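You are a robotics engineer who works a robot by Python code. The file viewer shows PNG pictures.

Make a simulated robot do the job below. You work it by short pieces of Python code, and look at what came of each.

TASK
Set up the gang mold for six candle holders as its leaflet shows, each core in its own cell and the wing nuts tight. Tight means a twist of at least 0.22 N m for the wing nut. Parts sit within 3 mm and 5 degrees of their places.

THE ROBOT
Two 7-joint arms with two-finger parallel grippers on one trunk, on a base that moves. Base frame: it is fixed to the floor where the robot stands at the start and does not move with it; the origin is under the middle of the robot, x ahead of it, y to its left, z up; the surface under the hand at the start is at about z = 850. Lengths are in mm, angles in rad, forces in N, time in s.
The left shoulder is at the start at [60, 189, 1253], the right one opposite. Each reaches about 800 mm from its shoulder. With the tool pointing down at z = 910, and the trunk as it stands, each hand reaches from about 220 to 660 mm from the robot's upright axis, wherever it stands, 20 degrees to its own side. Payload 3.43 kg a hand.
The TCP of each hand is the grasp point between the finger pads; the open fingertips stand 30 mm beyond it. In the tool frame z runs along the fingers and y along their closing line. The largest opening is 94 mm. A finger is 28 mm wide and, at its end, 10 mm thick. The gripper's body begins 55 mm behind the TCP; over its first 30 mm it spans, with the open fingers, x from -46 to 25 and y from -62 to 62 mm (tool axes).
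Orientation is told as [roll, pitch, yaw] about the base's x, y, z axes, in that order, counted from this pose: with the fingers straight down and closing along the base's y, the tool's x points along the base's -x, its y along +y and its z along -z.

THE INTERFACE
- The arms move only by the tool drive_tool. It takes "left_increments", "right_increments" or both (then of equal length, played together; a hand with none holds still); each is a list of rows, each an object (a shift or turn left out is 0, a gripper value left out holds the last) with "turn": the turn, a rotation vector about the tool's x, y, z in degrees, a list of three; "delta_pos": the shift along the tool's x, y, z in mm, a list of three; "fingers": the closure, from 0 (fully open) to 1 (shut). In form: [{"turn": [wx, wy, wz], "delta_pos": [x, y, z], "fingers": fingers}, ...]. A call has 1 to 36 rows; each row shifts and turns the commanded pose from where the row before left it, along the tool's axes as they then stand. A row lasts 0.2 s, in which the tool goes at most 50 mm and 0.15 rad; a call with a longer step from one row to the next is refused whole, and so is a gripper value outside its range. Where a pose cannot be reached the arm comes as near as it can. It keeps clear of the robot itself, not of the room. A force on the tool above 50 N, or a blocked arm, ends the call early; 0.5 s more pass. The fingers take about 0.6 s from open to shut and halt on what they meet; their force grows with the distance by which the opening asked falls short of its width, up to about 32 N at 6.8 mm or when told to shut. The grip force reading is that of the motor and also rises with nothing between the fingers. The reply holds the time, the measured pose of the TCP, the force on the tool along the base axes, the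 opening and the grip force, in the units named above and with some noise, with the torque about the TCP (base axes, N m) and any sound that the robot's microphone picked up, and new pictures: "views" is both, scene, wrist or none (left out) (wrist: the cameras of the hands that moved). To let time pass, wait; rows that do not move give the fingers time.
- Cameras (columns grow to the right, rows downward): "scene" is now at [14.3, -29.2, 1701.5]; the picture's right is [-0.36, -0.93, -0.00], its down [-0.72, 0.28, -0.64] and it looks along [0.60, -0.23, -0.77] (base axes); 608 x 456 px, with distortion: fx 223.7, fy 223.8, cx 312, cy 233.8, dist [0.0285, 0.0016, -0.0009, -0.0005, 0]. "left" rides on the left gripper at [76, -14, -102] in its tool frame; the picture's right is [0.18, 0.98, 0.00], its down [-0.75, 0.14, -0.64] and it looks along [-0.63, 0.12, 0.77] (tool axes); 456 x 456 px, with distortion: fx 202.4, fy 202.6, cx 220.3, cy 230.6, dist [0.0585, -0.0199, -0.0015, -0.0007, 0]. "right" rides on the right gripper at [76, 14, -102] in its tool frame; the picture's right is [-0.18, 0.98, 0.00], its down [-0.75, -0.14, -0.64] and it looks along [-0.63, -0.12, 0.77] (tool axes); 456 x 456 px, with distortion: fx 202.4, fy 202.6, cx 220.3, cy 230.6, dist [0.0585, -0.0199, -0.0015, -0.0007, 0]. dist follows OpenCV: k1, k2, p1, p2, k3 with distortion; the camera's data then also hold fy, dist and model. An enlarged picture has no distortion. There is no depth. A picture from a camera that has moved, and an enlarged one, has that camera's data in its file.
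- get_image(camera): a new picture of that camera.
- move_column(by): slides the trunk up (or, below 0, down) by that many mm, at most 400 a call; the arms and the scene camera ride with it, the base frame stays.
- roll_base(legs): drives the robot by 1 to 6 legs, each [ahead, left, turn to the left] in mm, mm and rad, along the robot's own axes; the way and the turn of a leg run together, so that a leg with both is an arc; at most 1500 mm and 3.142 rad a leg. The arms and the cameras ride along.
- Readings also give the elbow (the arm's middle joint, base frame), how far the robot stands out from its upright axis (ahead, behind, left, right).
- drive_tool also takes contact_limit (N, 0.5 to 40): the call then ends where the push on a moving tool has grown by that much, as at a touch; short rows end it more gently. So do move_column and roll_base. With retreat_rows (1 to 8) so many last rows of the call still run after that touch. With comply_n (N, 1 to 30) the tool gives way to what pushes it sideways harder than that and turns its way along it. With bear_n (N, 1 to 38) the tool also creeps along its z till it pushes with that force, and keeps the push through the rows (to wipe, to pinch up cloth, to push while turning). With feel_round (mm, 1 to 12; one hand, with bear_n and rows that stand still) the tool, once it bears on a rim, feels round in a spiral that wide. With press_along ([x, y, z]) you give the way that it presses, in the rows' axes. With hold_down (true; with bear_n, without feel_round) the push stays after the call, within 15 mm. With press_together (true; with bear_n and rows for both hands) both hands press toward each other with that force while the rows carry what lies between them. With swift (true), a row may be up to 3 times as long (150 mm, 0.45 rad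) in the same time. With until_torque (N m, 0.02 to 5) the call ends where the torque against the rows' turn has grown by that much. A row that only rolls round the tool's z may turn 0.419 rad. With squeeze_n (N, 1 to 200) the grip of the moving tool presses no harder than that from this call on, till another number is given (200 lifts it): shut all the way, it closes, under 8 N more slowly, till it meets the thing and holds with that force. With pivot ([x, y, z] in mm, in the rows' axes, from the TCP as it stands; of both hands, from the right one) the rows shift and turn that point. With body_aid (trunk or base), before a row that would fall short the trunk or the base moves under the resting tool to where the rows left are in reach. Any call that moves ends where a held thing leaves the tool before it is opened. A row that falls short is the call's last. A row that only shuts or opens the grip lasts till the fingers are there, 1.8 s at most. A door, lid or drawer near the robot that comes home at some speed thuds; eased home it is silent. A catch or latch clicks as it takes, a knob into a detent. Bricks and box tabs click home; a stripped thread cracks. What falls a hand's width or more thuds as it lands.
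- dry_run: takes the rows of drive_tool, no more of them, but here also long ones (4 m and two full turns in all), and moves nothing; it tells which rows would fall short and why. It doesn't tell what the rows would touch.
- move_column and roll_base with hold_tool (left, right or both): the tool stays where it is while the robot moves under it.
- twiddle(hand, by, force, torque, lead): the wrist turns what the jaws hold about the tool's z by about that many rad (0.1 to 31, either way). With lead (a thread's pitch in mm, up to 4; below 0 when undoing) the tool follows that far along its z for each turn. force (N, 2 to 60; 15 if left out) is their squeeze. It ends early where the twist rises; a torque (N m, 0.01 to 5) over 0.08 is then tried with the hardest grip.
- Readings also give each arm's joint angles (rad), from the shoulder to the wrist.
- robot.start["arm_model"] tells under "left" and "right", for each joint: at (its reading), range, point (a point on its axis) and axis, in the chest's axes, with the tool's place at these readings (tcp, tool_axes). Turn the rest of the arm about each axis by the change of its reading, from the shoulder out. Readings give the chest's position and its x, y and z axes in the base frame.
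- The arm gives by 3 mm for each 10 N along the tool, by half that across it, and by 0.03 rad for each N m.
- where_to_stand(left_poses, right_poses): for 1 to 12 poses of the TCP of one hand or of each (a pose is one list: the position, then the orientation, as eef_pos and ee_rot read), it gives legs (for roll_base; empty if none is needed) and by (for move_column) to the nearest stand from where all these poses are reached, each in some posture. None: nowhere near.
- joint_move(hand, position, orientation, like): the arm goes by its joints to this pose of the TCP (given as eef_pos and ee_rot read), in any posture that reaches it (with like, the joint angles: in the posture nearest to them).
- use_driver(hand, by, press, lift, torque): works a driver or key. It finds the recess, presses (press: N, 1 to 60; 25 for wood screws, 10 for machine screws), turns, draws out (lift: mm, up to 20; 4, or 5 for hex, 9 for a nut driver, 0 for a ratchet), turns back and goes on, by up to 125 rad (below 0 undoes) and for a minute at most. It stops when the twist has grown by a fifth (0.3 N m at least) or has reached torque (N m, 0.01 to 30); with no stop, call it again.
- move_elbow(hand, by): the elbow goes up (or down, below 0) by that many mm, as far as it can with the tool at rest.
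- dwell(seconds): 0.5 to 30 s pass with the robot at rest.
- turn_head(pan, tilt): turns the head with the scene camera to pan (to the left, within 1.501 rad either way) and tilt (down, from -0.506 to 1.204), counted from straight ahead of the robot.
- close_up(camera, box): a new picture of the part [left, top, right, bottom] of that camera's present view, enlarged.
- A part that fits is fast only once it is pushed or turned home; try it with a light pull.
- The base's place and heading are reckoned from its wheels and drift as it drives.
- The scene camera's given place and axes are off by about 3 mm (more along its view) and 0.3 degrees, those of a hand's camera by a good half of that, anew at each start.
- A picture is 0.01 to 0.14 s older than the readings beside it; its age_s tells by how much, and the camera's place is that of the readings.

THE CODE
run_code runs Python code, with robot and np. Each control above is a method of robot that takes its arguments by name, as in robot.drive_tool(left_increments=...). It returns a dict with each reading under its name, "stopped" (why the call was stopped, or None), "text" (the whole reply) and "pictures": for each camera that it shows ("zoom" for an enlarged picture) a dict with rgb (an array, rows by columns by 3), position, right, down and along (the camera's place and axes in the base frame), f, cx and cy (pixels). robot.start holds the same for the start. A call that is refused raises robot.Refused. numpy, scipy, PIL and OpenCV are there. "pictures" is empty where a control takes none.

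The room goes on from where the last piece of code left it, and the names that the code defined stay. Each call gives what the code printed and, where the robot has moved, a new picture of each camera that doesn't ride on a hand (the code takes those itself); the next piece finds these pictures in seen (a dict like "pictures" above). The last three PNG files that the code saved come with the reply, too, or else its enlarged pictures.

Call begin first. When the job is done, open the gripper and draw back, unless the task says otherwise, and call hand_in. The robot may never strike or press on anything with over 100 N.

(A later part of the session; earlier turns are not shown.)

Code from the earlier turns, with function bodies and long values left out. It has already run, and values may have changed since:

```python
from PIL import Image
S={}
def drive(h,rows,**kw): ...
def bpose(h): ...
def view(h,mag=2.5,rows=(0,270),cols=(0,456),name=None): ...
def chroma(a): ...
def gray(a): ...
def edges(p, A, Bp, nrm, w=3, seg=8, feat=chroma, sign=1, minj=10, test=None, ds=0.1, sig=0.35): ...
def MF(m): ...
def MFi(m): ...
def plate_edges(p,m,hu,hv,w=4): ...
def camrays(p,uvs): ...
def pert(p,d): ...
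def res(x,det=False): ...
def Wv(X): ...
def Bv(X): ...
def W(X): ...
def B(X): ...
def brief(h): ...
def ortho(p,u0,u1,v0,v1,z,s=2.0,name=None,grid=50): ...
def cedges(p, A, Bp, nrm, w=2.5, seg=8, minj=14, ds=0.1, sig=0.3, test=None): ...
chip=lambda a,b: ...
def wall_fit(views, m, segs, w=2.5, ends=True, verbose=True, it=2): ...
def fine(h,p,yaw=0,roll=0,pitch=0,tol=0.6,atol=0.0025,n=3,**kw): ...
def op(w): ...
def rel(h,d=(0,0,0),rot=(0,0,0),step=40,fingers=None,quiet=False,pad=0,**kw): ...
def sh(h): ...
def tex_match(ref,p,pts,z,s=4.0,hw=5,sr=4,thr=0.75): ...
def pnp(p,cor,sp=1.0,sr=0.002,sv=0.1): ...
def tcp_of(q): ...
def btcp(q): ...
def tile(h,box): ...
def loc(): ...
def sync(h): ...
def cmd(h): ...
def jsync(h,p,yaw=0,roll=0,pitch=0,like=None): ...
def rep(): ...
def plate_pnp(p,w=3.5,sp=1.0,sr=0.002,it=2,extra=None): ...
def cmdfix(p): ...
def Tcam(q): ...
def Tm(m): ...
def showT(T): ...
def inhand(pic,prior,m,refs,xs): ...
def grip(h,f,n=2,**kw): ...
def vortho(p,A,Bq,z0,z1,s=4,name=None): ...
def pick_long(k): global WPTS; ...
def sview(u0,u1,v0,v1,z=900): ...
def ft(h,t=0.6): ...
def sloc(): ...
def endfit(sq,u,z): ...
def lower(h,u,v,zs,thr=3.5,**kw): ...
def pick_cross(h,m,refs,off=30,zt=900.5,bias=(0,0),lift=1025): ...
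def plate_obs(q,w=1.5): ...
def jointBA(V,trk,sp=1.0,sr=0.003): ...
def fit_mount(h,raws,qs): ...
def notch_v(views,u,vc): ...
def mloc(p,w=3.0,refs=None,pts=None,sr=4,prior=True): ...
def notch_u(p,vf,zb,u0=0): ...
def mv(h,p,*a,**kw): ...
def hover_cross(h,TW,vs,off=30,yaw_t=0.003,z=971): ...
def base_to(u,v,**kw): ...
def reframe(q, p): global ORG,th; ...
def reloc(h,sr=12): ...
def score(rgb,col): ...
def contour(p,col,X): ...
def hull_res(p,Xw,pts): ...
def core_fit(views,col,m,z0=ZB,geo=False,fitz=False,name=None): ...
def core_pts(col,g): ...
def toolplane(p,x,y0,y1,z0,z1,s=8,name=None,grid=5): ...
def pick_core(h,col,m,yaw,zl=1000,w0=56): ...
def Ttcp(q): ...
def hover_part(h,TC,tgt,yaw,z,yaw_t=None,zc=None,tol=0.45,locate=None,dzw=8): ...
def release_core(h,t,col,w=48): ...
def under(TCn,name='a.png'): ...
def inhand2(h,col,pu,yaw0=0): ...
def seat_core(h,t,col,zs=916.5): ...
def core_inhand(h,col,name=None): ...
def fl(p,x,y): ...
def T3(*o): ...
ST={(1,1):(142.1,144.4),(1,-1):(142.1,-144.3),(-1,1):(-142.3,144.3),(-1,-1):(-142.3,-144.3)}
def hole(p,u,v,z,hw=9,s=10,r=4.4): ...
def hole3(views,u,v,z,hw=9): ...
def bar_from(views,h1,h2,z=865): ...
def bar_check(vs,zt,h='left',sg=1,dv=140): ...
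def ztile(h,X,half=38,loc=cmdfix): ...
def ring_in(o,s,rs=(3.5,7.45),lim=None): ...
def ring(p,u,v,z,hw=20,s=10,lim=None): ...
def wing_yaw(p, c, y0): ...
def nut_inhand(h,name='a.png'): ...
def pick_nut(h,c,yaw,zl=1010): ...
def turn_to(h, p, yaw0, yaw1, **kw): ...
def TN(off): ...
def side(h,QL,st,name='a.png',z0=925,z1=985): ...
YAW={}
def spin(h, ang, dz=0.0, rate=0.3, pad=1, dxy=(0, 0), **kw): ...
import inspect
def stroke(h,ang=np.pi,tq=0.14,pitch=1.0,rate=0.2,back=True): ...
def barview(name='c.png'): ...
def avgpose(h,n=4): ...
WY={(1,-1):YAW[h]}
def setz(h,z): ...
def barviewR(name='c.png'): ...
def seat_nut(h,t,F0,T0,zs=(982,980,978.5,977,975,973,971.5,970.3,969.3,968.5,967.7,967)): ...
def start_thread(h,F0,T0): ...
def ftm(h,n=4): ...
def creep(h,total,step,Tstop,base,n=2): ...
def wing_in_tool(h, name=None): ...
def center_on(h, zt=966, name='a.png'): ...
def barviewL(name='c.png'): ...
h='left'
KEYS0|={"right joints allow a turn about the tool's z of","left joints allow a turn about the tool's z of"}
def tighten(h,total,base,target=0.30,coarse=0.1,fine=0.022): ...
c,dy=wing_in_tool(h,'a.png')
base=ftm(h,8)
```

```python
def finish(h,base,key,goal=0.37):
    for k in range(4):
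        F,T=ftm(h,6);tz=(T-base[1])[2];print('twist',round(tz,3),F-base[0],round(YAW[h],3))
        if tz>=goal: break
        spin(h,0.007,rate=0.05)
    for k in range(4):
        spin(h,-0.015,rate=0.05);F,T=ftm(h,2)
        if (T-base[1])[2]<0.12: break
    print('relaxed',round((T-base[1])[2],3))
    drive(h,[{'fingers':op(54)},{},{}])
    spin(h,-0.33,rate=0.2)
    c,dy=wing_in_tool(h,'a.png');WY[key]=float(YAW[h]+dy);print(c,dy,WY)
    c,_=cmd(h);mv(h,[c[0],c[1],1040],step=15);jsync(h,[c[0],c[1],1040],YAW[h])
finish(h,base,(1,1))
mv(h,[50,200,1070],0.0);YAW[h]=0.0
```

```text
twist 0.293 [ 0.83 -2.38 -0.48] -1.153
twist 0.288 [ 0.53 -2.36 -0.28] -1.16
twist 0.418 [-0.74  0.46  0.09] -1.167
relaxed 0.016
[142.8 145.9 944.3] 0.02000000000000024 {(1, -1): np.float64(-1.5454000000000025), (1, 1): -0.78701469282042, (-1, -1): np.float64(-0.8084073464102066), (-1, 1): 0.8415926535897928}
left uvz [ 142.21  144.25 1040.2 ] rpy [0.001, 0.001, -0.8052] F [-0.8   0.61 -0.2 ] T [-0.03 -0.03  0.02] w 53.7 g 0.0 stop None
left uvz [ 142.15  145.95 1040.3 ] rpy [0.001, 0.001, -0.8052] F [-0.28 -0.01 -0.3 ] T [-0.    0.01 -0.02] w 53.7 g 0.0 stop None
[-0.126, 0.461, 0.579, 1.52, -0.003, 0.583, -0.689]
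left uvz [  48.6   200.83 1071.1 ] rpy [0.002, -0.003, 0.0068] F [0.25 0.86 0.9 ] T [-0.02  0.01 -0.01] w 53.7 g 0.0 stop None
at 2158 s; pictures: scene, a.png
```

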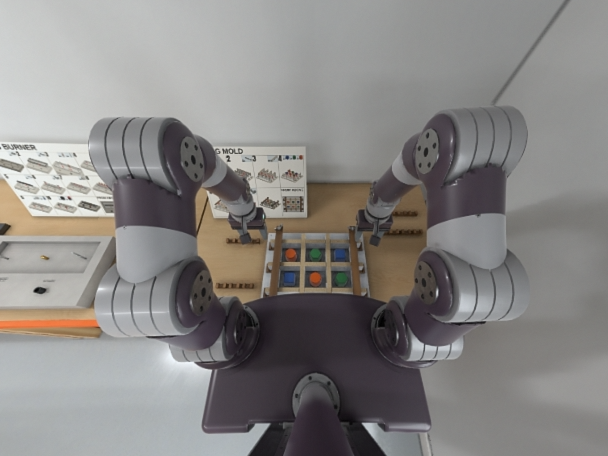

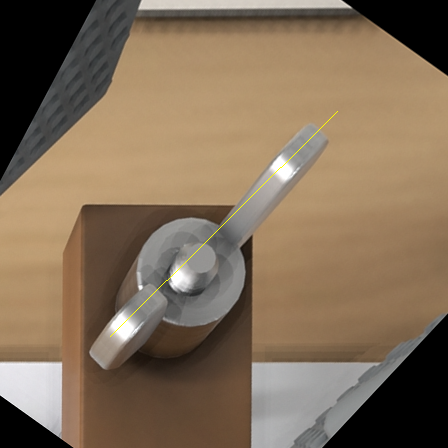

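```python
base_to(-590,0)
jsync('right',[-110,-130,1050]);p=reloc('right')
jsync('right',[-160,-190,1060])
h='left'
jsync(h,[-150,170,1060]);jsync(h,[-142,144,1030])
def approach(h,key,yw,z=966.3):
    st=np.array(ST[key])
    turn_to(h,[*st,1010],0.0,yw,fingers=op(54)) if abs(yw)>1e-3 else None
    mv(h,[*st,1000],yw,pad=1,fingers=op(54));YAW[h]=yw
    c,dy=wing_in_tool(h,'a.png');print(c,dy)
    if abs(dy)>0.15 or np.linalg.norm(c[:2]-st)>3.5: print('check');return False
    mv(h,[c[0],c[1],975],step=8,quiet=True);r=mv(h,[c[0],c[1],z],step=3,pad=1)
    d=center_on(h,name='b.png');spin(h,0.0001,dxy=d[:2]*0.7);return True
print(approach(h,(-1,1),WY[(-1,1)]))
```

```text
base [-590.02   -1.24    0.  ] 0.0108 None
right uvz [-109.91 -129.96 1049.4 ] rpy [0.001, 0.002, -0.0052] F [ 0.39  0.86 -0.5 ] T [-0.03 -0.02 -0.02] w 53.6 g 0.1 stop None
[-0.124, 0.548, 0.433, 1.538, 0.0, 0.625, 0.141]
(90, 61, 0.076)
reframed by [-1.44  0.67  0.  ] -1.9 dz -0.87
right uvz [-159.36 -189.11 1059.4 ] rpy [0.002, 0.0, -0.0013] F [-0.27 -0.29  0.1 ] T [ 0.   -0.01 -0.01] w 53.6 g 0.0 stop None
[0.021, 0.365, 0.51, 1.752, 0.005, 0.513, -0.007]
left uvz [-149.61  169.56 1060.3 ] rpy [0.004, 0.004, 0.0037] F [ 0.07 -0.07  0.  ] T [ 0.    0.   -0.03] w 53.7 g 0.1 stop None
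[-0.068, 0.354, 0.592, 1.618, -0.009, 0.578, 0.065]
left uvz [-140.71  144.72 1029.5 ] rpy [0.003, -0.001, 0.0047] F [ 0.2   0.22 -0.9 ] T [-0.01  0.01  0.01] w 53.7 g 0.1 stop None
[-0.133, 0.445, 0.607, 1.557, -0.009, 0.531, 0.129]
left uvz [-142.07  145.3  1000.6 ] rpy [-0.002, -0.001, 0.8427] F [-0.28 -0.01 -0.1 ] T [ 0.04 -0.02  0.  ] w 53.7 g 0.0 stop None
[-144.2  145.6  944.3] 0.04000000000000026
left uvz [-142.99  145.19  966.5 ] rpy [-0.002, -0.001, 0.8427] F [0.21 0.08 0.  ] T [0.03 0.   0.02] w 53.7 g 0.1 stop None
hub top in tool [ 0.4 -0.4 22. ]
hub off (mold axes) [ 0.48 -0.96  0.  ] [-143.06  145.12  966.7 ]
True
at 2173 s; pictures: scene, a.png, b.png
```

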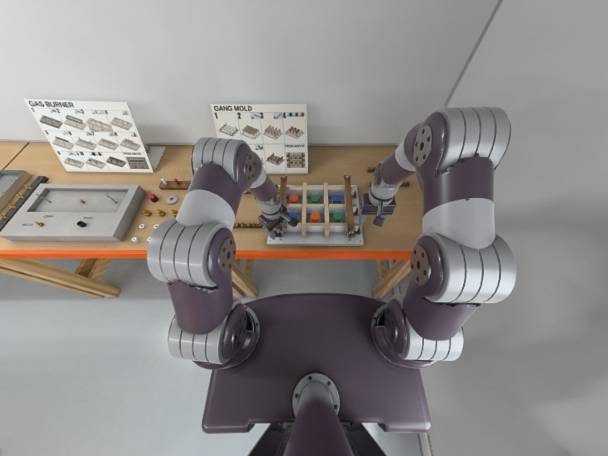

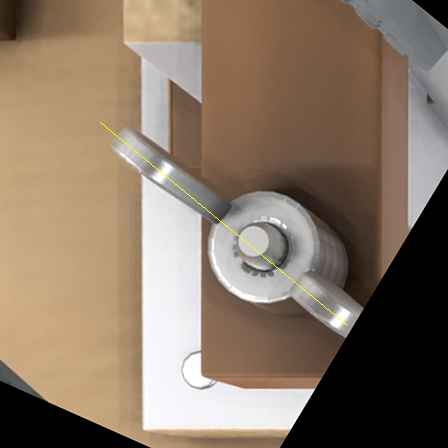

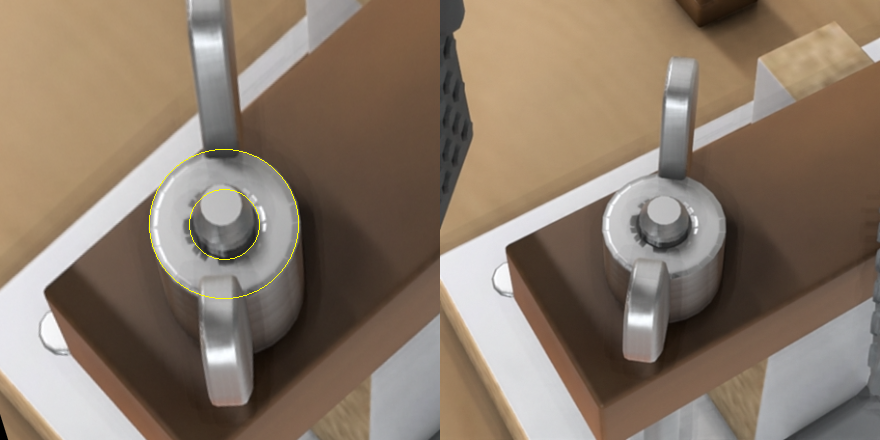

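```python
base=ftm(h,8);print(base)
drive(h,[{'fingers':op(20)},{}]);drive(h,[{'fingers':1.0},{},{}])
tz=tighten(h,3.65,base,coarse=0.022,target=0.27)
o=nut_inhand(h,'b.png')
```

```text
(array([ 0.13, -0.22,  0.19]), array([-0.01, -0.  , -0.  ]))
turned 3.65 yaw -2.809 z 964.0 w 13.0 [ 3.37  0.22 -0.34] [0.08, 0.09, 0.07, 0.09, 0.01, 0.07, 0.03, 0.07, 0.03, 0.03, -0.02, -0.03, -0.06, -0.02, 0.04, 0.08, 0.09, 0.11, 0.04, 0.0, 0.06, 0.07, 0.11, 0.07, 0.08, 0.05, 0.07, 0.06, 0.07, 0.09, 0.11, 0.1, 0.08, 0.08, 0.09, 0.07, 0.08, 0.1, 0.06, 0.11, 0.12, 0.11, 0.08, 0.1, 0.04, 0.11, 0.05, 0.12, 0.11, 0.09, 0.11, 0.1, 0.11, 0.13, 0.12, 0.1, 0.12, 0.16, 0.11, 0.11, 0.16, 0.16, 0.14, 0.1, 0.14, 0.11, 0.12, 0.11, 0.15, 0.08, 0.12, 0.15, 0.16, 0.16, 0.13, 0.13, 0.16, 0.17, 0.12, 0.12, 0.16, 0.15, 0.15, 0.11, 0.16, 0.09, 0.12, 0.09, 0.12, 0.13, 0.08, 0.11, 0.15, 0.14, 0.17, 0.15, 0.15, 0.06, 0.17, 0.15, 0.14, 0.08, 0.17, 0.08, 0.17, 0.08, 0.08, 0.09, 0.13, 0.13, 0.08, 0.07, 0.08, 0.07, 0.09, 0.1, 0.16, 0.15, 0.06, 0.08, 0.17, 0.16, 0.09, 0.15, 0.13, 0.09, 0.16, 0.16, 0.08, 0.16, 0.09, 0.09, 0.09, 0.09, 0.16, 0.16, 0.08, 0.11, 0.09, 0.07, 0.16, 0.11, 0.1, 0.09, 0.17, 0.14, 0.1, 0.09, 0.09, 0.09, 0.1, 0.09, 0.09, 0.09, 0.08, 0.08, 0.09, 0.14, 0.1, 0.09, 0.1, 0.1, 0.09, 0.1, 0.12, 0.1] set()
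hub top in tool [ 0.1  1.6 22. ]
at 2368 s; pictures: scene, b.png
```

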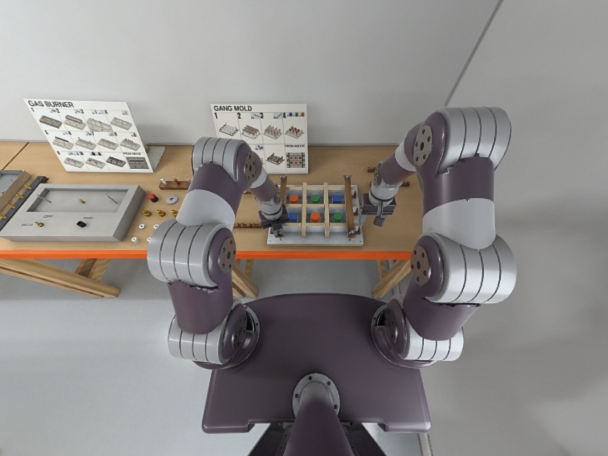

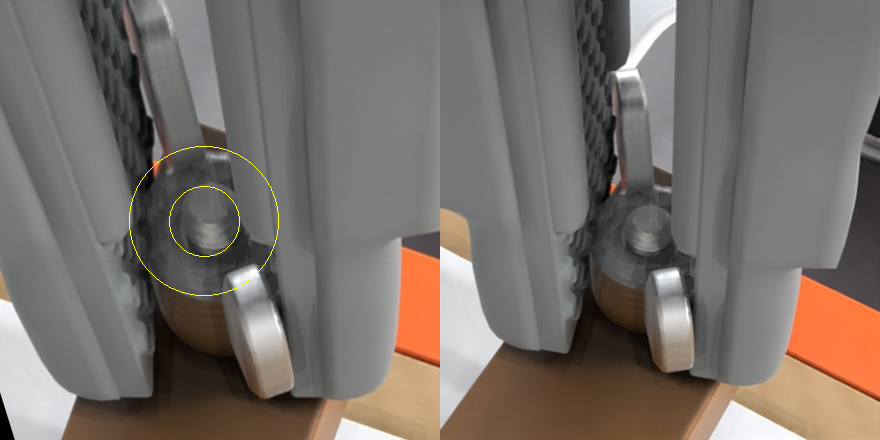

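```python
drive(h,[{'fingers':op(54)},{},{}]);spin(h,-np.pi-0.36,rate=0.35,pad=1,dxy=(0.2,0));brief(h)
c,dy=wing_in_tool(h,'a.png');print(c,dy)
if abs(dy)>0.08: spin(h,-dy,rate=0.2)
base=ftm(h,8);print(base)
drive(h,[{'fingers':op(20)},{}]);drive(h,[{'fingers':1.0},{},{}])
tz=tighten(h,2.5,base,coarse=0.022,target=0.27)
o=nut_inhand(h,'b.png')
```

```text
left uvz [-142.86  143.71  966.7 ] rpy [0.002, 0.0, 0.6977] F [ 0.15 -0.14  0.3 ] T [-0.05  0.02  0.  ] w 53.8 g 0.0 stop None
[-144.   145.2  944.3] -0.009999999999999787
(array([-0.07,  0.03, -0.17]), array([ 0., -0., -0.]))
turned 0.53 yaw 0.165 z 966.2 w 13.3 [ 0.46 -0.12  0.4 ] [0.12, 0.09, 0.12, 0.07, 0.09, 0.03, 0.02, 0.05, 0.06, 0.02, -0.01, 0.0, -0.01, -0.02, 0.01, 0.13, 0.1, 0.11, 0.11, 0.08, 0.12, 0.11, 0.15, 0.45] set()
hub top in tool [-0.5  1.6 22. ]
at 2409 s; pictures: scene, a.png, b.png
```

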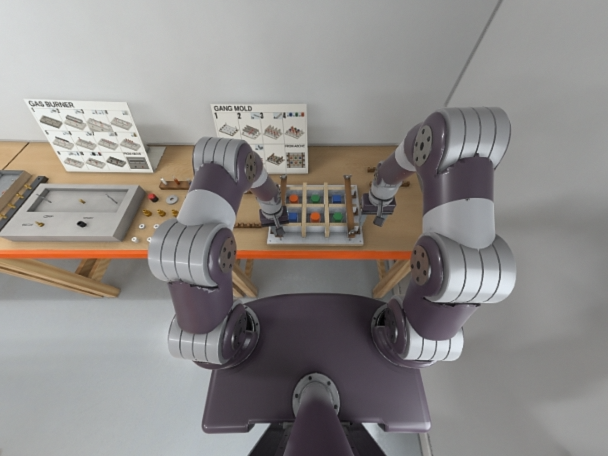

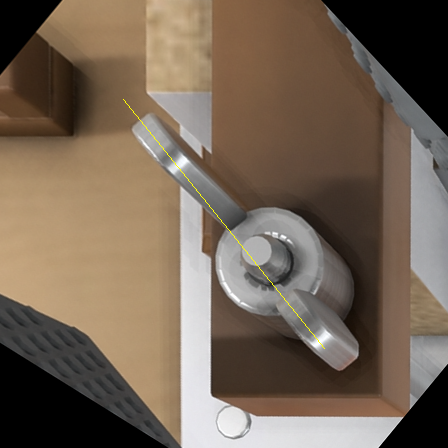

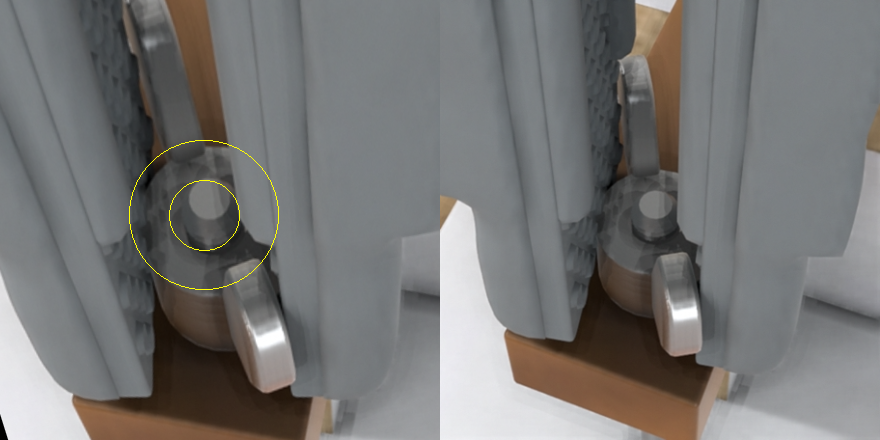

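```python
finish(h,base,(-1,1))
mv(h,[-180,220,1070],0.0);YAW[h]=0.0
h='right'
jsync(h,[-142,-144,1030])
ok=approach(h,(-1,-1),WY[(-1,-1)]);print(ok)
if ok:
    base=ftm(h,8);print(base)
    drive(h,[{'fingers':op(20)},{}]);drive(h,[{'fingers':1.0},{},{}])
    tz=tighten(h,1.5,base,coarse=0.018,target=0.27)
    o=nut_inhand(h,'c.png')
```

```text
twist 0.421 [0.15 0.01 0.01] 0.165
relaxed 0.032
[-143.5  145.   944.3] 0.050000000000000266 {(1, -1): np.float64(-1.5454000000000025), (1, 1): -0.78701469282042, (-1, -1): np.float64(-0.8084073464102066), (-1, 1): 0.5750853071795772}
left uvz [-143.88  144.52 1040.3 ] rpy [-0.004, -0.005, 0.5267] F [ 1.59 -0.79 -1.1 ] T [-0.02 -0.02 -0.01] w 54.2 g 0.2 stop None
left uvz [-143.8   144.17 1040.  ] rpy [-0.002, -0.003, 0.5267] F [-0.95  0.74  0.4 ] T [-0.02 -0.01 -0.02] w 54.2 g 0.0 stop None
[-0.129, 0.419, 0.593, 1.585, -0.002, 0.539, 0.642]
left uvz [-179.76  220.18 1070.3 ] rpy [-0.0, -0.001, -0.0053] F [0.25 0.86 0.7 ] T [-0.01 -0.    0.02] w 54.2 g 0.0 stop None
right uvz [-141.47 -143.82 1031.  ] rpy [-0.001, -0.001, -0.0023] F [-0.08  0.21 -0.1 ] T [0.03 0.02 0.  ] w 53.6 g 0.0 stop None
[-0.101, 0.483, 0.511, 1.653, -0.002, 0.494, 0.12]
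right uvz [-142.27 -143.36  999.7 ] rpy [-0.001, -0.004, -0.8113] F [ 1.27  0.05 -0.1 ] T [-0.01 -0.01  0.  ] w 53.6 g 0.0 stop None
[-143.  -143.5  944.3] 0.010000000000000231
right uvz [-142.48 -143.3   967.1 ] rpy [-0.001, -0.004, -0.8113] F [-0.27 -0.29 -0.5 ] T [-0.01  0.02  0.  ] w 53.6 g 0.0 stop None
hub top in tool [ 0.   0.2 22. ]
hub off (mold axes) [0. 0. 0.] [-142.55 -143.37  967.2 ]
True
(array([ 0.05, -0.25, -0.16]), array([-0., -0.,  0.]))
turned 0.40 yaw -1.205 z 967.5 w 13.2 [-0.07 -0.45  0.64] [0.09, 0.13, 0.04, 0.06, 0.05, 0.05, 0.02, 0.03, 0.0, -0.01, -0.04, -0.01, -0.02, -0.04, 0.13, 0.15, 0.13, 0.41] set()
hub top in tool [-3.8 -1.2 22. ]
at 2451 s; pictures: scene, a.png, b.png, c.png
```

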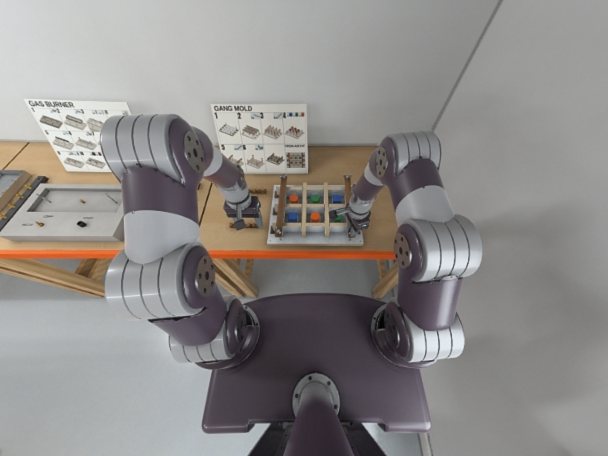

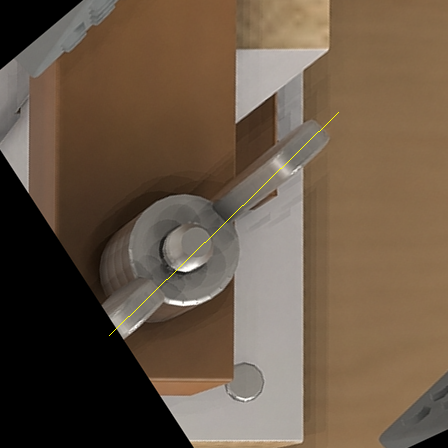

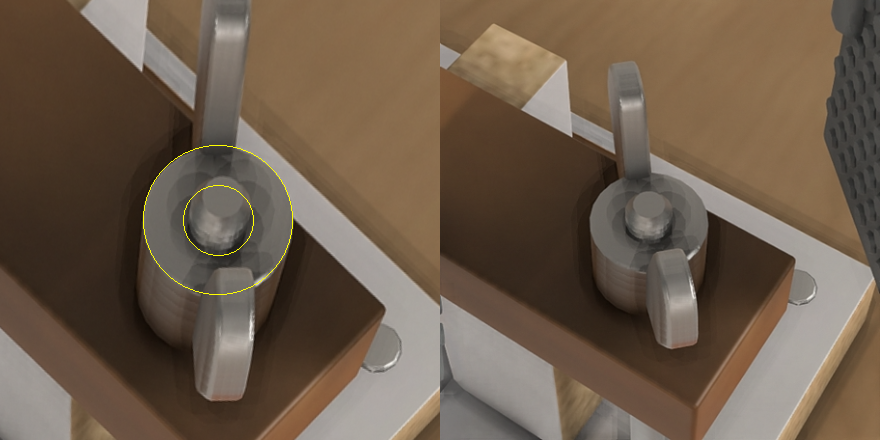

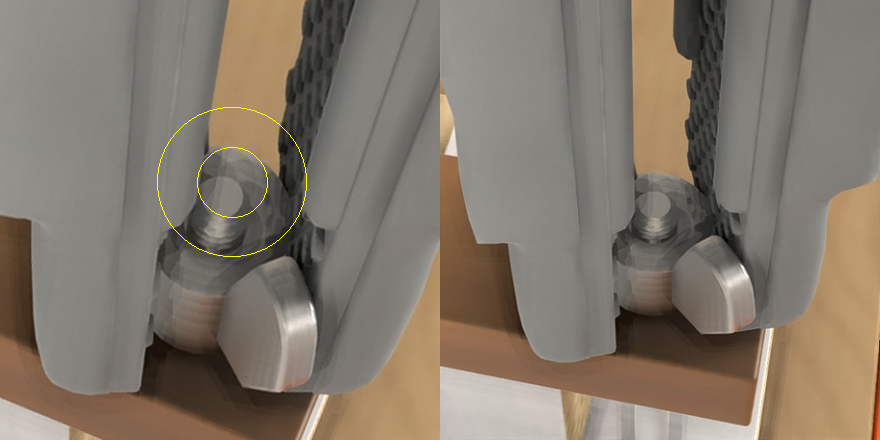

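```python
y_stop=YAW[h]
spin(h,-0.5,rate=0.08);F,T=ftm(h,3);print(round(YAW[h]-y_stop,3),np.round((T-base[1])[2],3))
log=[]
for k in range(30):
    spin(h,-0.012,rate=0.05);F,T=ftm(h,3);tz=(T-base[1])[2];log.append((round(YAW[h]-y_stop,3),round(float(tz),2)))
    if tz<-0.2: break
print(log,S[h+'_width'])
o=nut_inhand(h,'c.png')
```

```text
0.5 -0.003
[(np.float64(0.512), -0.06), (np.float64(0.524), -0.01), (np.float64(0.536), -0.0), (np.float64(0.548), -0.03), (np.float64(0.56), 0.1), (np.float64(0.572), 0.04), (np.float64(0.584), 0.0), (np.float64(0.596), 0.03), (np.float64(0.608), 0.04), (np.float64(0.62), 0.04), (np.float64(0.632), 0.04), (np.float64(0.644), 0.05), (np.float64(0.656), 0.05), (np.float64(0.668), 0.04), (np.float64(0.68), 0.07), (np.float64(0.692), 0.11), (np.float64(0.704), 0.1), (np.float64(0.716), 0.04), (np.float64(0.728), -0.04), (np.float64(0.74), -0.04), (np.float64(0.752), -0.03), (np.float64(0.764), -0.06), (np.float64(0.776), -0.06), (np.float64(0.788), -0.07), (np.float64(0.8), -0.05), (np.float64(0.812), -0.08), (np.float64(0.824), -0.07), (np.float64(0.836), -0.06), (np.float64(0.848), -0.05), (np.float64(0.86), -0.04)] 13.0
hub top in tool [-0.9 -0.7 22. ]
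at 2517 s; pictures: scene, c.png
```

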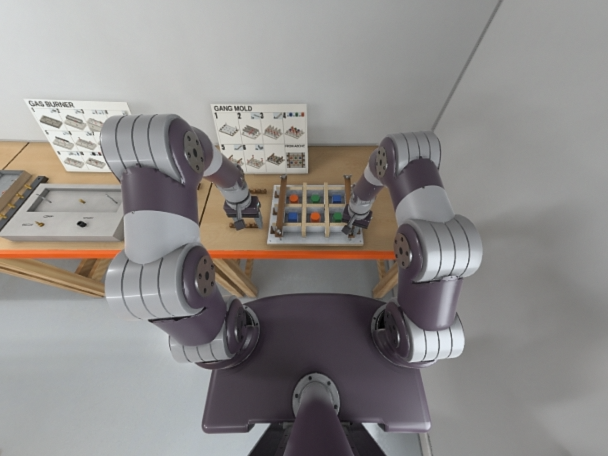

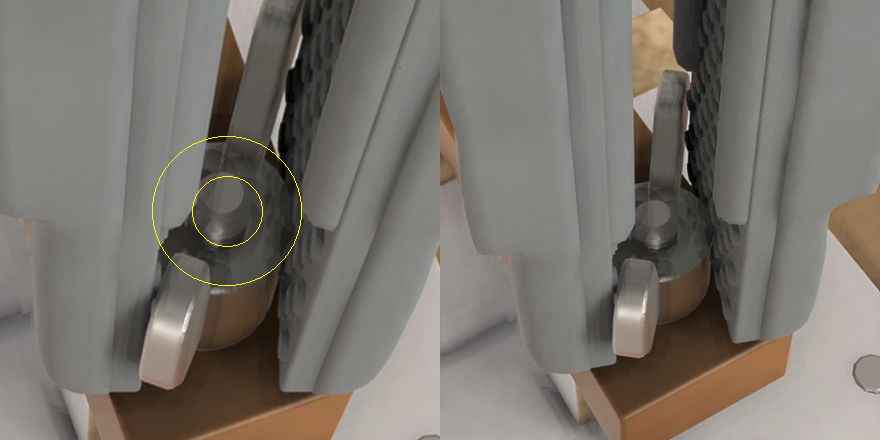

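```python
spin(h,0.6,rate=0.08)
log=[]
for k in range(45):
    spin(h,0.012,rate=0.05);F,T=ftm(h,3);tz=(T-base[1])[2];log.append((round(float(YAW[h]-y_stop),3),round(float(bpose(h)[1][2]-y_stop),3),round(float(tz),2),S[h+'_width']))
    if tz>0.5: break
for l in log: print(l)
o=nut_inhand(h,'c.png')
```

```text
(0.248, 0.248, -0.05, 13.5)
(0.236, 0.237, -0.03, 13.4)
(0.224, 0.222, -0.06, 13.3)
(0.212, 0.212, -0.05, 13.2)
(0.2, 0.201, -0.04, 13.2)
(0.188, 0.184, -0.05, 13.2)
(0.176, 0.176, 0.09, 13.2)
(0.164, 0.17, 0.08, 13.2)
(0.152, 0.153, 0.12, 13.2)
(0.14, 0.14, 0.11, 13.3)
(0.128, 0.132, 0.15, 13.3)
(0.116, 0.119, 0.13, 13.3)
(0.104, 0.109, 0.13, 13.3)
(0.092, 0.096, 0.13, 13.3)
(0.08, 0.083, 0.15, 13.3)
(0.068, 0.068, 0.12, 13.3)
(0.056, 0.06, 0.13, 13.3)
(0.044, 0.047, 0.15, 13.3)
(0.032, 0.032, 0.13, 13.3)
(0.02, 0.025, 0.19, 13.3)
(0.008, 0.017, 0.35, 13.3)
(-0.004, 0.013, 0.48, 13.3)
(-0.016, 0.005, 0.65, 13.3)
hub top in tool [ 0.1 -0.2 22. ]
at 2566 s; pictures: scene, c.png
```

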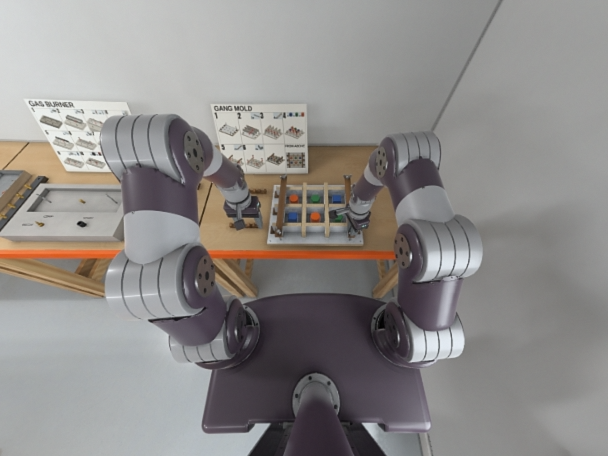

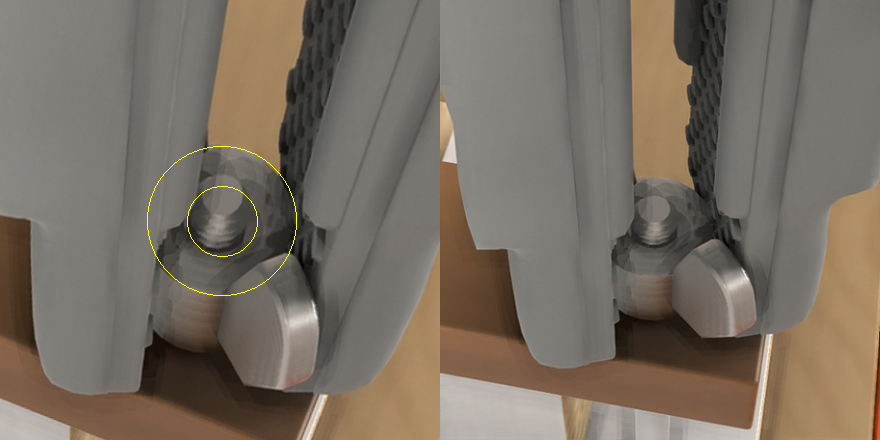

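```python
def tzr(): return round(float((Bv(S[h+'_torque'])-base[1])[2]),2)
spin(h,-0.70,rate=0.1)
print('at',round(float(YAW[h]-y_stop),3),tzr())
for k in range(5):
    t0=S['t'];spin(h,-0.04,rate=0.05,pad=0);a=tzr();t1=S['t'];ft(h,0.5);b=tzr();ft(h,0.5);c_=tzr();ft(h,1.0);print('back',round(float(YAW[h]-y_stop),3),round(t1-t0,2),a,b,c_,tzr())
spin(h,0.62,rate=0.1)
print('at',round(float(YAW[h]-y_stop),3),tzr())
while YAW[h]-y_stop>0.06:
    t0=S['t'];spin(h,0.04,rate=0.05,pad=0);a=tzr();t1=S['t'];ft(h,0.5);b=tzr();ft(h,0.5);c_=tzr();ft(h,1.0);print('fwd',round(float(YAW[h]-y_stop),3),round(t1-t0,2),a,b,c_,tzr())
for k in range(8):
    spin(h,0.012,rate=0.05);a=tzr();F,T=ftm(h,4);tz=(T-base[1])[2];print(round(float(YAW[h]-y_stop),3),a,round(tz,2))
    if tz>0.42: break
```

```text
at 0.684 0.01
back 0.724 0.5 -0.14 -0.03 -0.07 -0.01
back 0.764 0.4 -0.29 -0.11 -0.04 -0.06
back 0.804 0.4 -0.36 -0.14 -0.06 -0.07
back 0.844 0.4 -0.37 -0.07 -0.08 -0.06
back 0.884 0.5 -0.36 -0.13 -0.07 -0.07
at 0.264 -0.03
fwd 0.224 0.4 0.0 -0.02 -0.05 -0.02
fwd 0.184 0.4 0.14 0.15 0.12 0.08
fwd 0.144 0.6 0.25 0.14 0.12 0.06
fwd 0.104 0.5 0.45 0.21 0.12 0.17
fwd 0.064 0.5 0.44 0.23 0.14 0.14
fwd 0.024 0.4 0.47 0.19 0.17 0.18
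0.012 0.28 0.24
-0.0 0.46 0.39
-0.012 0.65 0.6
at 2604 s; pictures: scene
```

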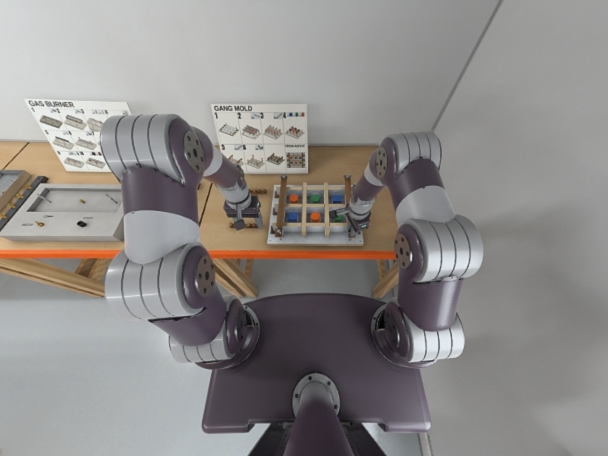

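```python
finish(h,base,(-1,-1))
mv(h,[-200,-170,1070],0.0);YAW[h]=0.0
base_to(-320,0)
jsync('right',[50,-130,1050]);p=reloc('right')
jsync('left',[50,220,1070])
h='right'
jsync(h,[142,-144,1030])
ok=approach(h,(1,-1),WY[(1,-1)]);print(ok)
```

```text
twist 0.555 [-0.51  2.56 -0.14] -1.217
relaxed -0.02
[-143.1 -143.4  944.3] 0.010000000000000342 {(1, -1): np.float64(-1.5454000000000025), (1, 1): -0.78701469282042, (-1, -1): -0.8315073464102071, (-1, 1): 0.5750853071795772}
right uvz [-143.5  -142.63 1039.9 ] rpy [-0.003, 0.0, -0.8423] F [ 0.06  0.21 -0.3 ] T [-0.03 -0.    0.  ] w 53.9 g 0.0 stop None
right uvz [-143.   -142.68 1039.4 ] rpy [-0.003, 0.0, -0.8423] F [-0.52  0.62  0.6 ] T [-0.01  0.01  0.  ] w 53.9 g 0.1 stop None
[-0.105, 0.45, 0.52, 1.653, -0.003, 0.517, 0.965]
right uvz [-199.55 -169.39 1069.7 ] rpy [-0.003, -0.001, -0.0023] F [ 0.02 -0.42  0.5 ] T [-0.03  0.01  0.  ] w 53.9 g 0.1 stop None
base [-315.77    2.18    0.  ] 0.0157 None
right uvz [  49.54 -129.88 1050.  ] rpy [0.0, 0.001, 0.0017] F [-0.19 -0.64  0.  ] T [-0.01 -0.   -0.01] w 53.9 g 0.0 stop None
[-0.162, 0.232, 0.607, 1.941, -0.002, 0.363, 0.182]
(71, 46, 0.071)
reframed by [2.56 0.13 0.  ] 4.0 dz -1.36
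left uvz [  49.49  221.27 1069.2 ] rpy [0.003, -0.003, -0.0043] F [0.45 1.22 0.7 ] T [ 0.04  0.02 -0.02] w 54.2 g 0.0 stop None
[0.07, 0.136, 0.672, 1.881, -0.009, 0.449, -0.08]
right uvz [ 142.21 -144.51 1030.2 ] rpy [0.0, 0.003, -0.0043] F [ 0.32  0.93 -0.4 ] T [-0.01 -0.04 -0.06] w 53.9 g 0.0 stop None
[-0.086, 0.522, 0.501, 1.592, 0.002, 0.529, 0.101]
right uvz [ 142.5  -142.88 1000.3 ] rpy [-0.002, -0.001, -1.5443] F [1.17 0.82 0.5 ] T [ 0.02 -0.03  0.02] w 53.9 g 0.1 stop None
[ 142.7 -144.3  944.3] 2.220446049250313e-16
right uvz [ 142.47 -143.8   967.1 ] rpy [-0.002, -0.001, -1.5443] F [-0.39  0.91  0.2 ] T [ 0.01  0.03 -0.02] w 53.9 g 0.1 stop None
hub top in tool [-0.6  0.4 22. ]
hub off (mold axes) [ 0.22 -0.59  0.  ] [ 142.47 -143.8   967.  ]
True
at 2632 s; pictures: scene, a.png, b.png
```

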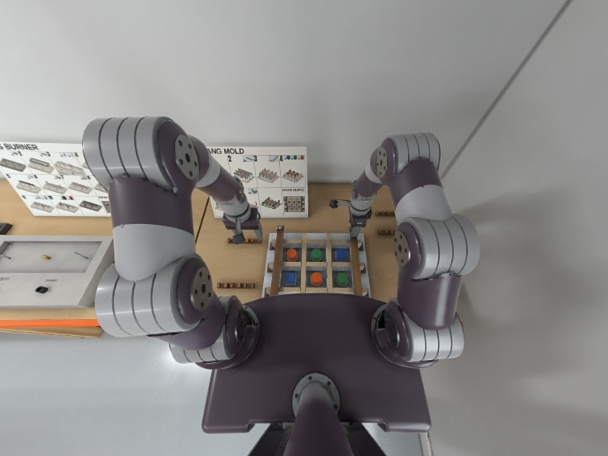

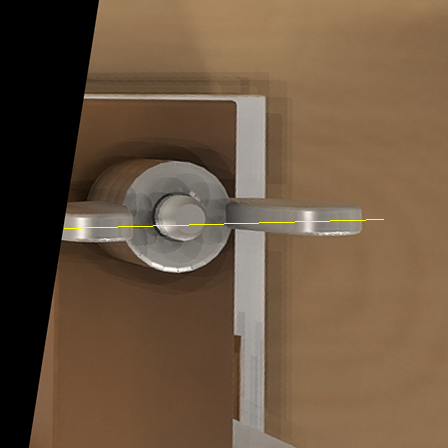

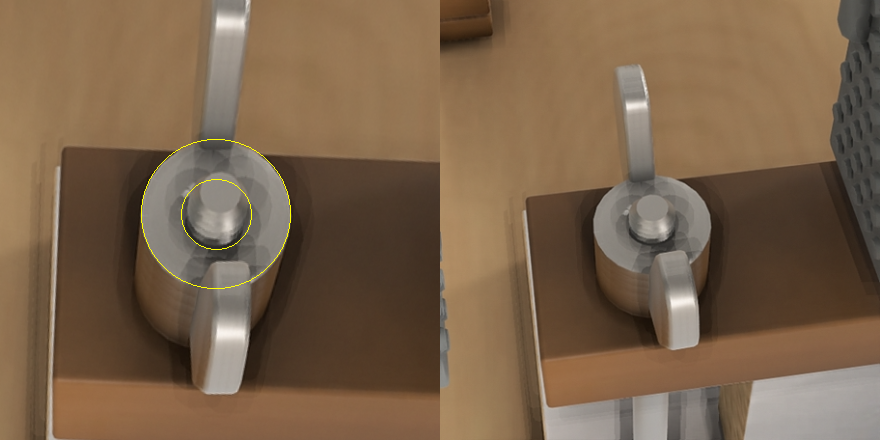

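```python
base=ftm(h,8)
drive(h,[{'fingers':op(20)},{}]);drive(h,[{'fingers':1.0},{},{}])
tz=tighten(h,1.0,base,coarse=0.018,target=0.27)
finish(h,base,(1,-1))
mv(h,[50,-190,1070],0.0);YAW[h]=0.0
h='left'
jsync(h,[142,144,1030])
ok=approach(h,(1,1),WY[(1,1)]);print(ok)
if ok:
    base=ftm(h,8)
    drive(h,[{'fingers':op(20)},{}]);drive(h,[{'fingers':1.0},{},{}])
    tz=tighten(h,1.0,base,coarse=0.018,target=0.27)
    if tz>=0.27:
        finish(h,base,(1,1));mv(h,[50,200,1070],0.0);YAW[h]=0.0
```

```text
turned 0.37 yaw -1.920 z 967.9 w 13.3 [-0.46 -0.49  1.09] [0.09, 0.11, 0.07, 0.02, 0.03, 0.04, 0.04, 0.04, 0.05, 0.01, -0.02, -0.05, -0.02, -0.02, 0.05, 0.12, 0.37] set()
twist 0.363 [-0.36 -0.86  0.23] -1.92
twist 0.452 [-0.43 -1.02  0.56] -1.927
relaxed -0.012
[ 143.2 -144.6  944.3] 0.02000000000000024 {(1, -1): -1.5465000000000027, (1, 1): -0.78701469282042, (-1, -1): -0.8315073464102071, (-1, 1): 0.5750853071795772}
right uvz [ 141.97 -143.88 1040.2 ] rpy [0.001, -0.002, -1.5693] F [-0.31  0.84  0.3 ] T [-0.01  0.04  0.  ] w 53.8 g 0.0 stop None
right uvz [ 141.9  -143.96 1040.2 ] rpy [0.001, -0.002, -1.5693] F [-0.16  0.56 -0.8 ] T [-0.    0.01  0.04] w 53.8 g 0.2 stop None
[-0.089, 0.492, 0.504, 1.597, -0.007, 0.545, 1.677]
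right uvz [  49.16 -190.53 1069.1 ] rpy [0.003, 0.001, 0.0037] F [-0.07  0.07  0.  ] T [-0.04 -0.    0.01] w 53.8 g 0.2 stop None
left uvz [ 141.76  142.81 1028.4 ] rpy [0.002, 0.002, 0.0067] F [-0.43  0.27 -0.7 ] T [0.02 0.01 0.03] w 54.2 g 0.1 stop None
[-0.138, 0.492, 0.583, 1.506, -0.003, 0.56, 0.133]
left uvz [142.07 144.02 999.8 ] rpy [-0.002, 0.003, -0.7843] F [-0.73  0.54  0.  ] T [-0.02  0.03 -0.02] w 54.2 g 0.0 stop None
[143.5 144.7 944.3] 3.3306690738754696e-16
left uvz [144.11 144.45 965.4 ] rpy [-0.002, 0.003, -0.7843] F [-0.03  0.85  0.  ] T [-0.    0.01 -0.01] w 54.2 g 0.0 stop None
hub top in tool [-0.1  0.3 22. ]
hub off (mold axes) [-0.14 -0.28  0.  ] [143.97 144.44 965.5 ]
True
turned 0.37 yaw -1.161 z 965.8 w 13.1 [-0.47 -3.09 -0.21] [0.07, 0.1, 0.07, 0.1, 0.03, 0.09, 0.02, -0.03, -0.02, 0.02, -0.01, -0.02, -0.02, -0.04, 0.1, 0.13, 0.37] set()
twist 0.351 [-0.38 -3.02 -0.6 ] -1.161
twist 0.443 [-0.24 -2.97 -0.55] -1.168
relaxed -0.009
[143.3 145.1 944.3] 0.02000000000000024 {(1, -1): -1.5465000000000027, (1, 1): -0.7881146928204201, (-1, -1): -0.8315073464102071, (-1, 1): 0.5750853071795772}
left uvz [ 143.64  145.84 1040.3 ] rpy [-0.003, 0.001, -0.8083] F [-0.5   0.19  0.3 ] T [-0.01 -0.02 -0.01] w 53.6 g 0.1 stop None
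left uvz [ 143.05  144.48 1039.8 ] rpy [-0.003, 0.001, -0.8083] F [-1.27 -0.04  0.  ] T [-0.03 -0.06 -0.02] w 53.6 g 0.0 stop None
[-0.134, 0.475, 0.571, 1.511, 0.0, 0.585, -0.686]
left uvz [  48.93  199.11 1069.8 ] rpy [0.001, -0.001, 0.0017] F [ 0.51 -0.48  0.  ] T [-0.03  0.03  0.02] w 53.6 g 0.0 stop None
at 2709 s; pictures: scene, b.png, a.png
```

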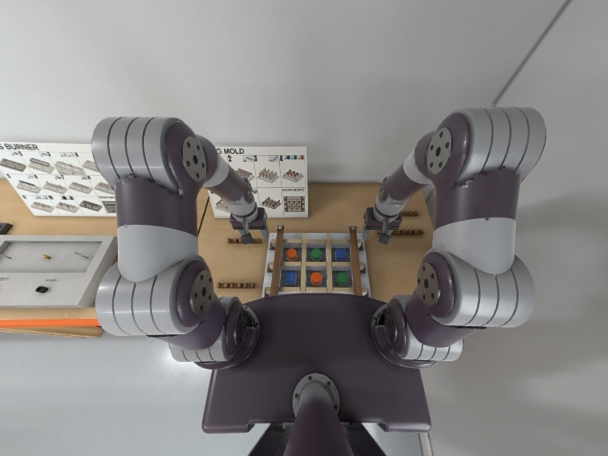

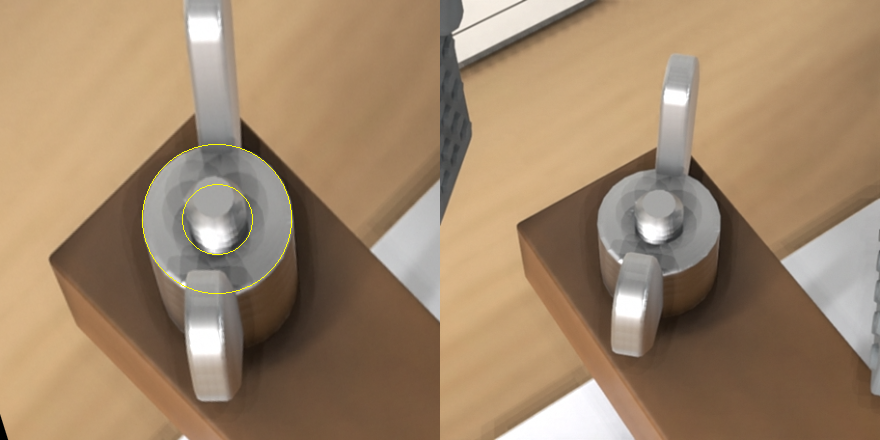

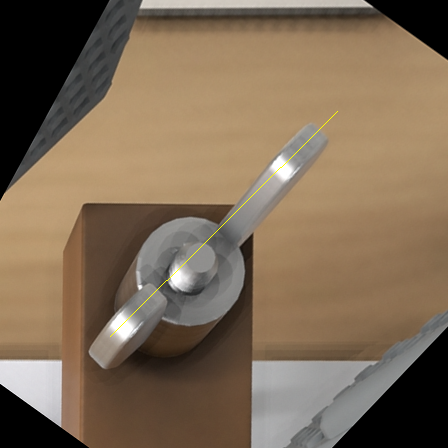

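```python
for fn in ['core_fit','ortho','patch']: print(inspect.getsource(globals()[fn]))
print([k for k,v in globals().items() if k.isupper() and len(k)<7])
mv('left',[-20,300,1080],0.0,fingers=0.0)
base_to(-470,0)
jsync('left',[-170,330,1090])
jsync('right',[-40,-130,1050]);p=reloc('right')
grip('right',0.0,3)
PS=[]
for pt in [(40,-10,1075),(110,50,1040),(110,-70,1040),(-10,-70,1040),(-10,50,1040)]:
    mv('right',pt,0.0,pad=1,quiet=True);q=mloc(view('right',mag=3));print(q['fit']);PS.append(q)
Image.fromarray(PS[0]['rgb'][::-1,::-1]).save('a.png')
```

```text
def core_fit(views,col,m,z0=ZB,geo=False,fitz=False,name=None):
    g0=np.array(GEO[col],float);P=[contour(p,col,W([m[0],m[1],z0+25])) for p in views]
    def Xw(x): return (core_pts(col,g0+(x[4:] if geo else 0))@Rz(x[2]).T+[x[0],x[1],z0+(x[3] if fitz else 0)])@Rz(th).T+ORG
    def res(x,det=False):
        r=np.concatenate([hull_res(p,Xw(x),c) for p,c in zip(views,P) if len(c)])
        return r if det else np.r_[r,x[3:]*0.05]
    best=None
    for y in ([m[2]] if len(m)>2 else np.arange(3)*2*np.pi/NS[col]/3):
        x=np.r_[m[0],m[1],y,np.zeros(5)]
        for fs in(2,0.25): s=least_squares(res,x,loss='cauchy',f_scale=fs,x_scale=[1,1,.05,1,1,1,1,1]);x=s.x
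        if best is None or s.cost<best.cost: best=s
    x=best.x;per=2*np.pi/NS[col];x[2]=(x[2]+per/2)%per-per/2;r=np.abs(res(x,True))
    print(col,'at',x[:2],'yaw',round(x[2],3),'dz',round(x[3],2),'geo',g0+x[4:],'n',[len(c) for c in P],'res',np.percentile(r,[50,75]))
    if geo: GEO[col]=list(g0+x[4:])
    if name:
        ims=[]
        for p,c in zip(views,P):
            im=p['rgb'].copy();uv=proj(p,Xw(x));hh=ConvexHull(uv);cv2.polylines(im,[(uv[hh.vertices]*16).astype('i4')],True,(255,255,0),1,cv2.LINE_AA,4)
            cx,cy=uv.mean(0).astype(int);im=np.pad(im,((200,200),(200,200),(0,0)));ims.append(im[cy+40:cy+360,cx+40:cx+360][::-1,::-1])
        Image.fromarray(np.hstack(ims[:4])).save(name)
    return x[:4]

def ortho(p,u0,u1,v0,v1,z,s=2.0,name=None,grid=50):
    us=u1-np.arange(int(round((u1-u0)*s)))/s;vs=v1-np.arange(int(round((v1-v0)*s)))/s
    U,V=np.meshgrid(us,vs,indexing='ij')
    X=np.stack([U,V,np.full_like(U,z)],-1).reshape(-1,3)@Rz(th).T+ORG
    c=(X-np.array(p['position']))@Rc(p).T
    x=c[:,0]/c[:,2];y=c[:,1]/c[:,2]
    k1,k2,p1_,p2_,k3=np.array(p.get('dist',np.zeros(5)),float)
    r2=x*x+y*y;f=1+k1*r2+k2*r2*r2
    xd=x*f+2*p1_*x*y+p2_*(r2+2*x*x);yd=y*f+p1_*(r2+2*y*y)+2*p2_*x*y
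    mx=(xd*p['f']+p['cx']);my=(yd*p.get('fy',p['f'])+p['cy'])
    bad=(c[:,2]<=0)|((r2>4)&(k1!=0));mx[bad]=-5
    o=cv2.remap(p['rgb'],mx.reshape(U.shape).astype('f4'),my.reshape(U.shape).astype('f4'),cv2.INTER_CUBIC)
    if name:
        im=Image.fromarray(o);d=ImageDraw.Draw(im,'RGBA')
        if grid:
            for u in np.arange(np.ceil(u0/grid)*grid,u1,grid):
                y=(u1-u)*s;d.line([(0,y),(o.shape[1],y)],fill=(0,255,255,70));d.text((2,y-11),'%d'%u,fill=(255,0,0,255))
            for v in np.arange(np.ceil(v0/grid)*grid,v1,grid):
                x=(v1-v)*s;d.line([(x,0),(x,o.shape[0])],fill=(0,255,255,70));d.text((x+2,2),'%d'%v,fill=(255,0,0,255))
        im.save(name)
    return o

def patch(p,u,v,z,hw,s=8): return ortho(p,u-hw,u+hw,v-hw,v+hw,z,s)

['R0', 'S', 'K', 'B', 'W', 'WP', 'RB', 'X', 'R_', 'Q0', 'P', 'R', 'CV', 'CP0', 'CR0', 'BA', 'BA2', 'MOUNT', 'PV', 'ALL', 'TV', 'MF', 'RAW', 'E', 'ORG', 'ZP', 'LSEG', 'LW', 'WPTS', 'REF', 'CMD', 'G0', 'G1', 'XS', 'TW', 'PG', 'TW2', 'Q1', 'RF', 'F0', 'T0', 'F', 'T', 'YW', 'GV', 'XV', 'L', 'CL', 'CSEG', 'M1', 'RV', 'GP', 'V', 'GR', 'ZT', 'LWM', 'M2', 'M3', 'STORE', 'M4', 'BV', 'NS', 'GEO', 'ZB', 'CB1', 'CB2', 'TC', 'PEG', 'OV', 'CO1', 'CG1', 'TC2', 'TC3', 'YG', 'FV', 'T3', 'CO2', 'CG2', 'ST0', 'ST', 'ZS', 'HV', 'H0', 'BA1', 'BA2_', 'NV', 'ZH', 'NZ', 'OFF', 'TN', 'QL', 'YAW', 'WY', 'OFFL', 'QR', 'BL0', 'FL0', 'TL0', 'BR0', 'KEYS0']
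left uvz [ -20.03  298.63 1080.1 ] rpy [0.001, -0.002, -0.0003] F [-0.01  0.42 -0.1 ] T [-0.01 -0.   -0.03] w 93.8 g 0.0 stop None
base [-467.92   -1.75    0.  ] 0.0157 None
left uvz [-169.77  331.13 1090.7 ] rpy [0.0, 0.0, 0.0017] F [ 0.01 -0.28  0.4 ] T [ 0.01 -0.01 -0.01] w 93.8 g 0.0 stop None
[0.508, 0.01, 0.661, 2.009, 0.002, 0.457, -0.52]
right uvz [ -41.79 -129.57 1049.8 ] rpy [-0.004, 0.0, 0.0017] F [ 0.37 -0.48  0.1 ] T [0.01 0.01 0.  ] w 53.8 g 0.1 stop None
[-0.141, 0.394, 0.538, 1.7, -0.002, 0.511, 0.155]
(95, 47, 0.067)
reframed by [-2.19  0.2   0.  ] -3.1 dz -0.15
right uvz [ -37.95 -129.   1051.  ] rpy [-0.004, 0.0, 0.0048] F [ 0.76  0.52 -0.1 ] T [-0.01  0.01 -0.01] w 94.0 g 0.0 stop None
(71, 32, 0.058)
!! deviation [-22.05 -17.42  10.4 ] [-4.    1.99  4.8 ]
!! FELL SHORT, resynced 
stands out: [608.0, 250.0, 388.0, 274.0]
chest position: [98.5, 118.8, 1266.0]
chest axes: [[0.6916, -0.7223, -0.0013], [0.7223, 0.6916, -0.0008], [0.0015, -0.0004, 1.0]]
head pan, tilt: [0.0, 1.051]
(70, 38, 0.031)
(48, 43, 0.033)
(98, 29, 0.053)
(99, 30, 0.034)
at 2725 s; pictures: scene, a.png
```

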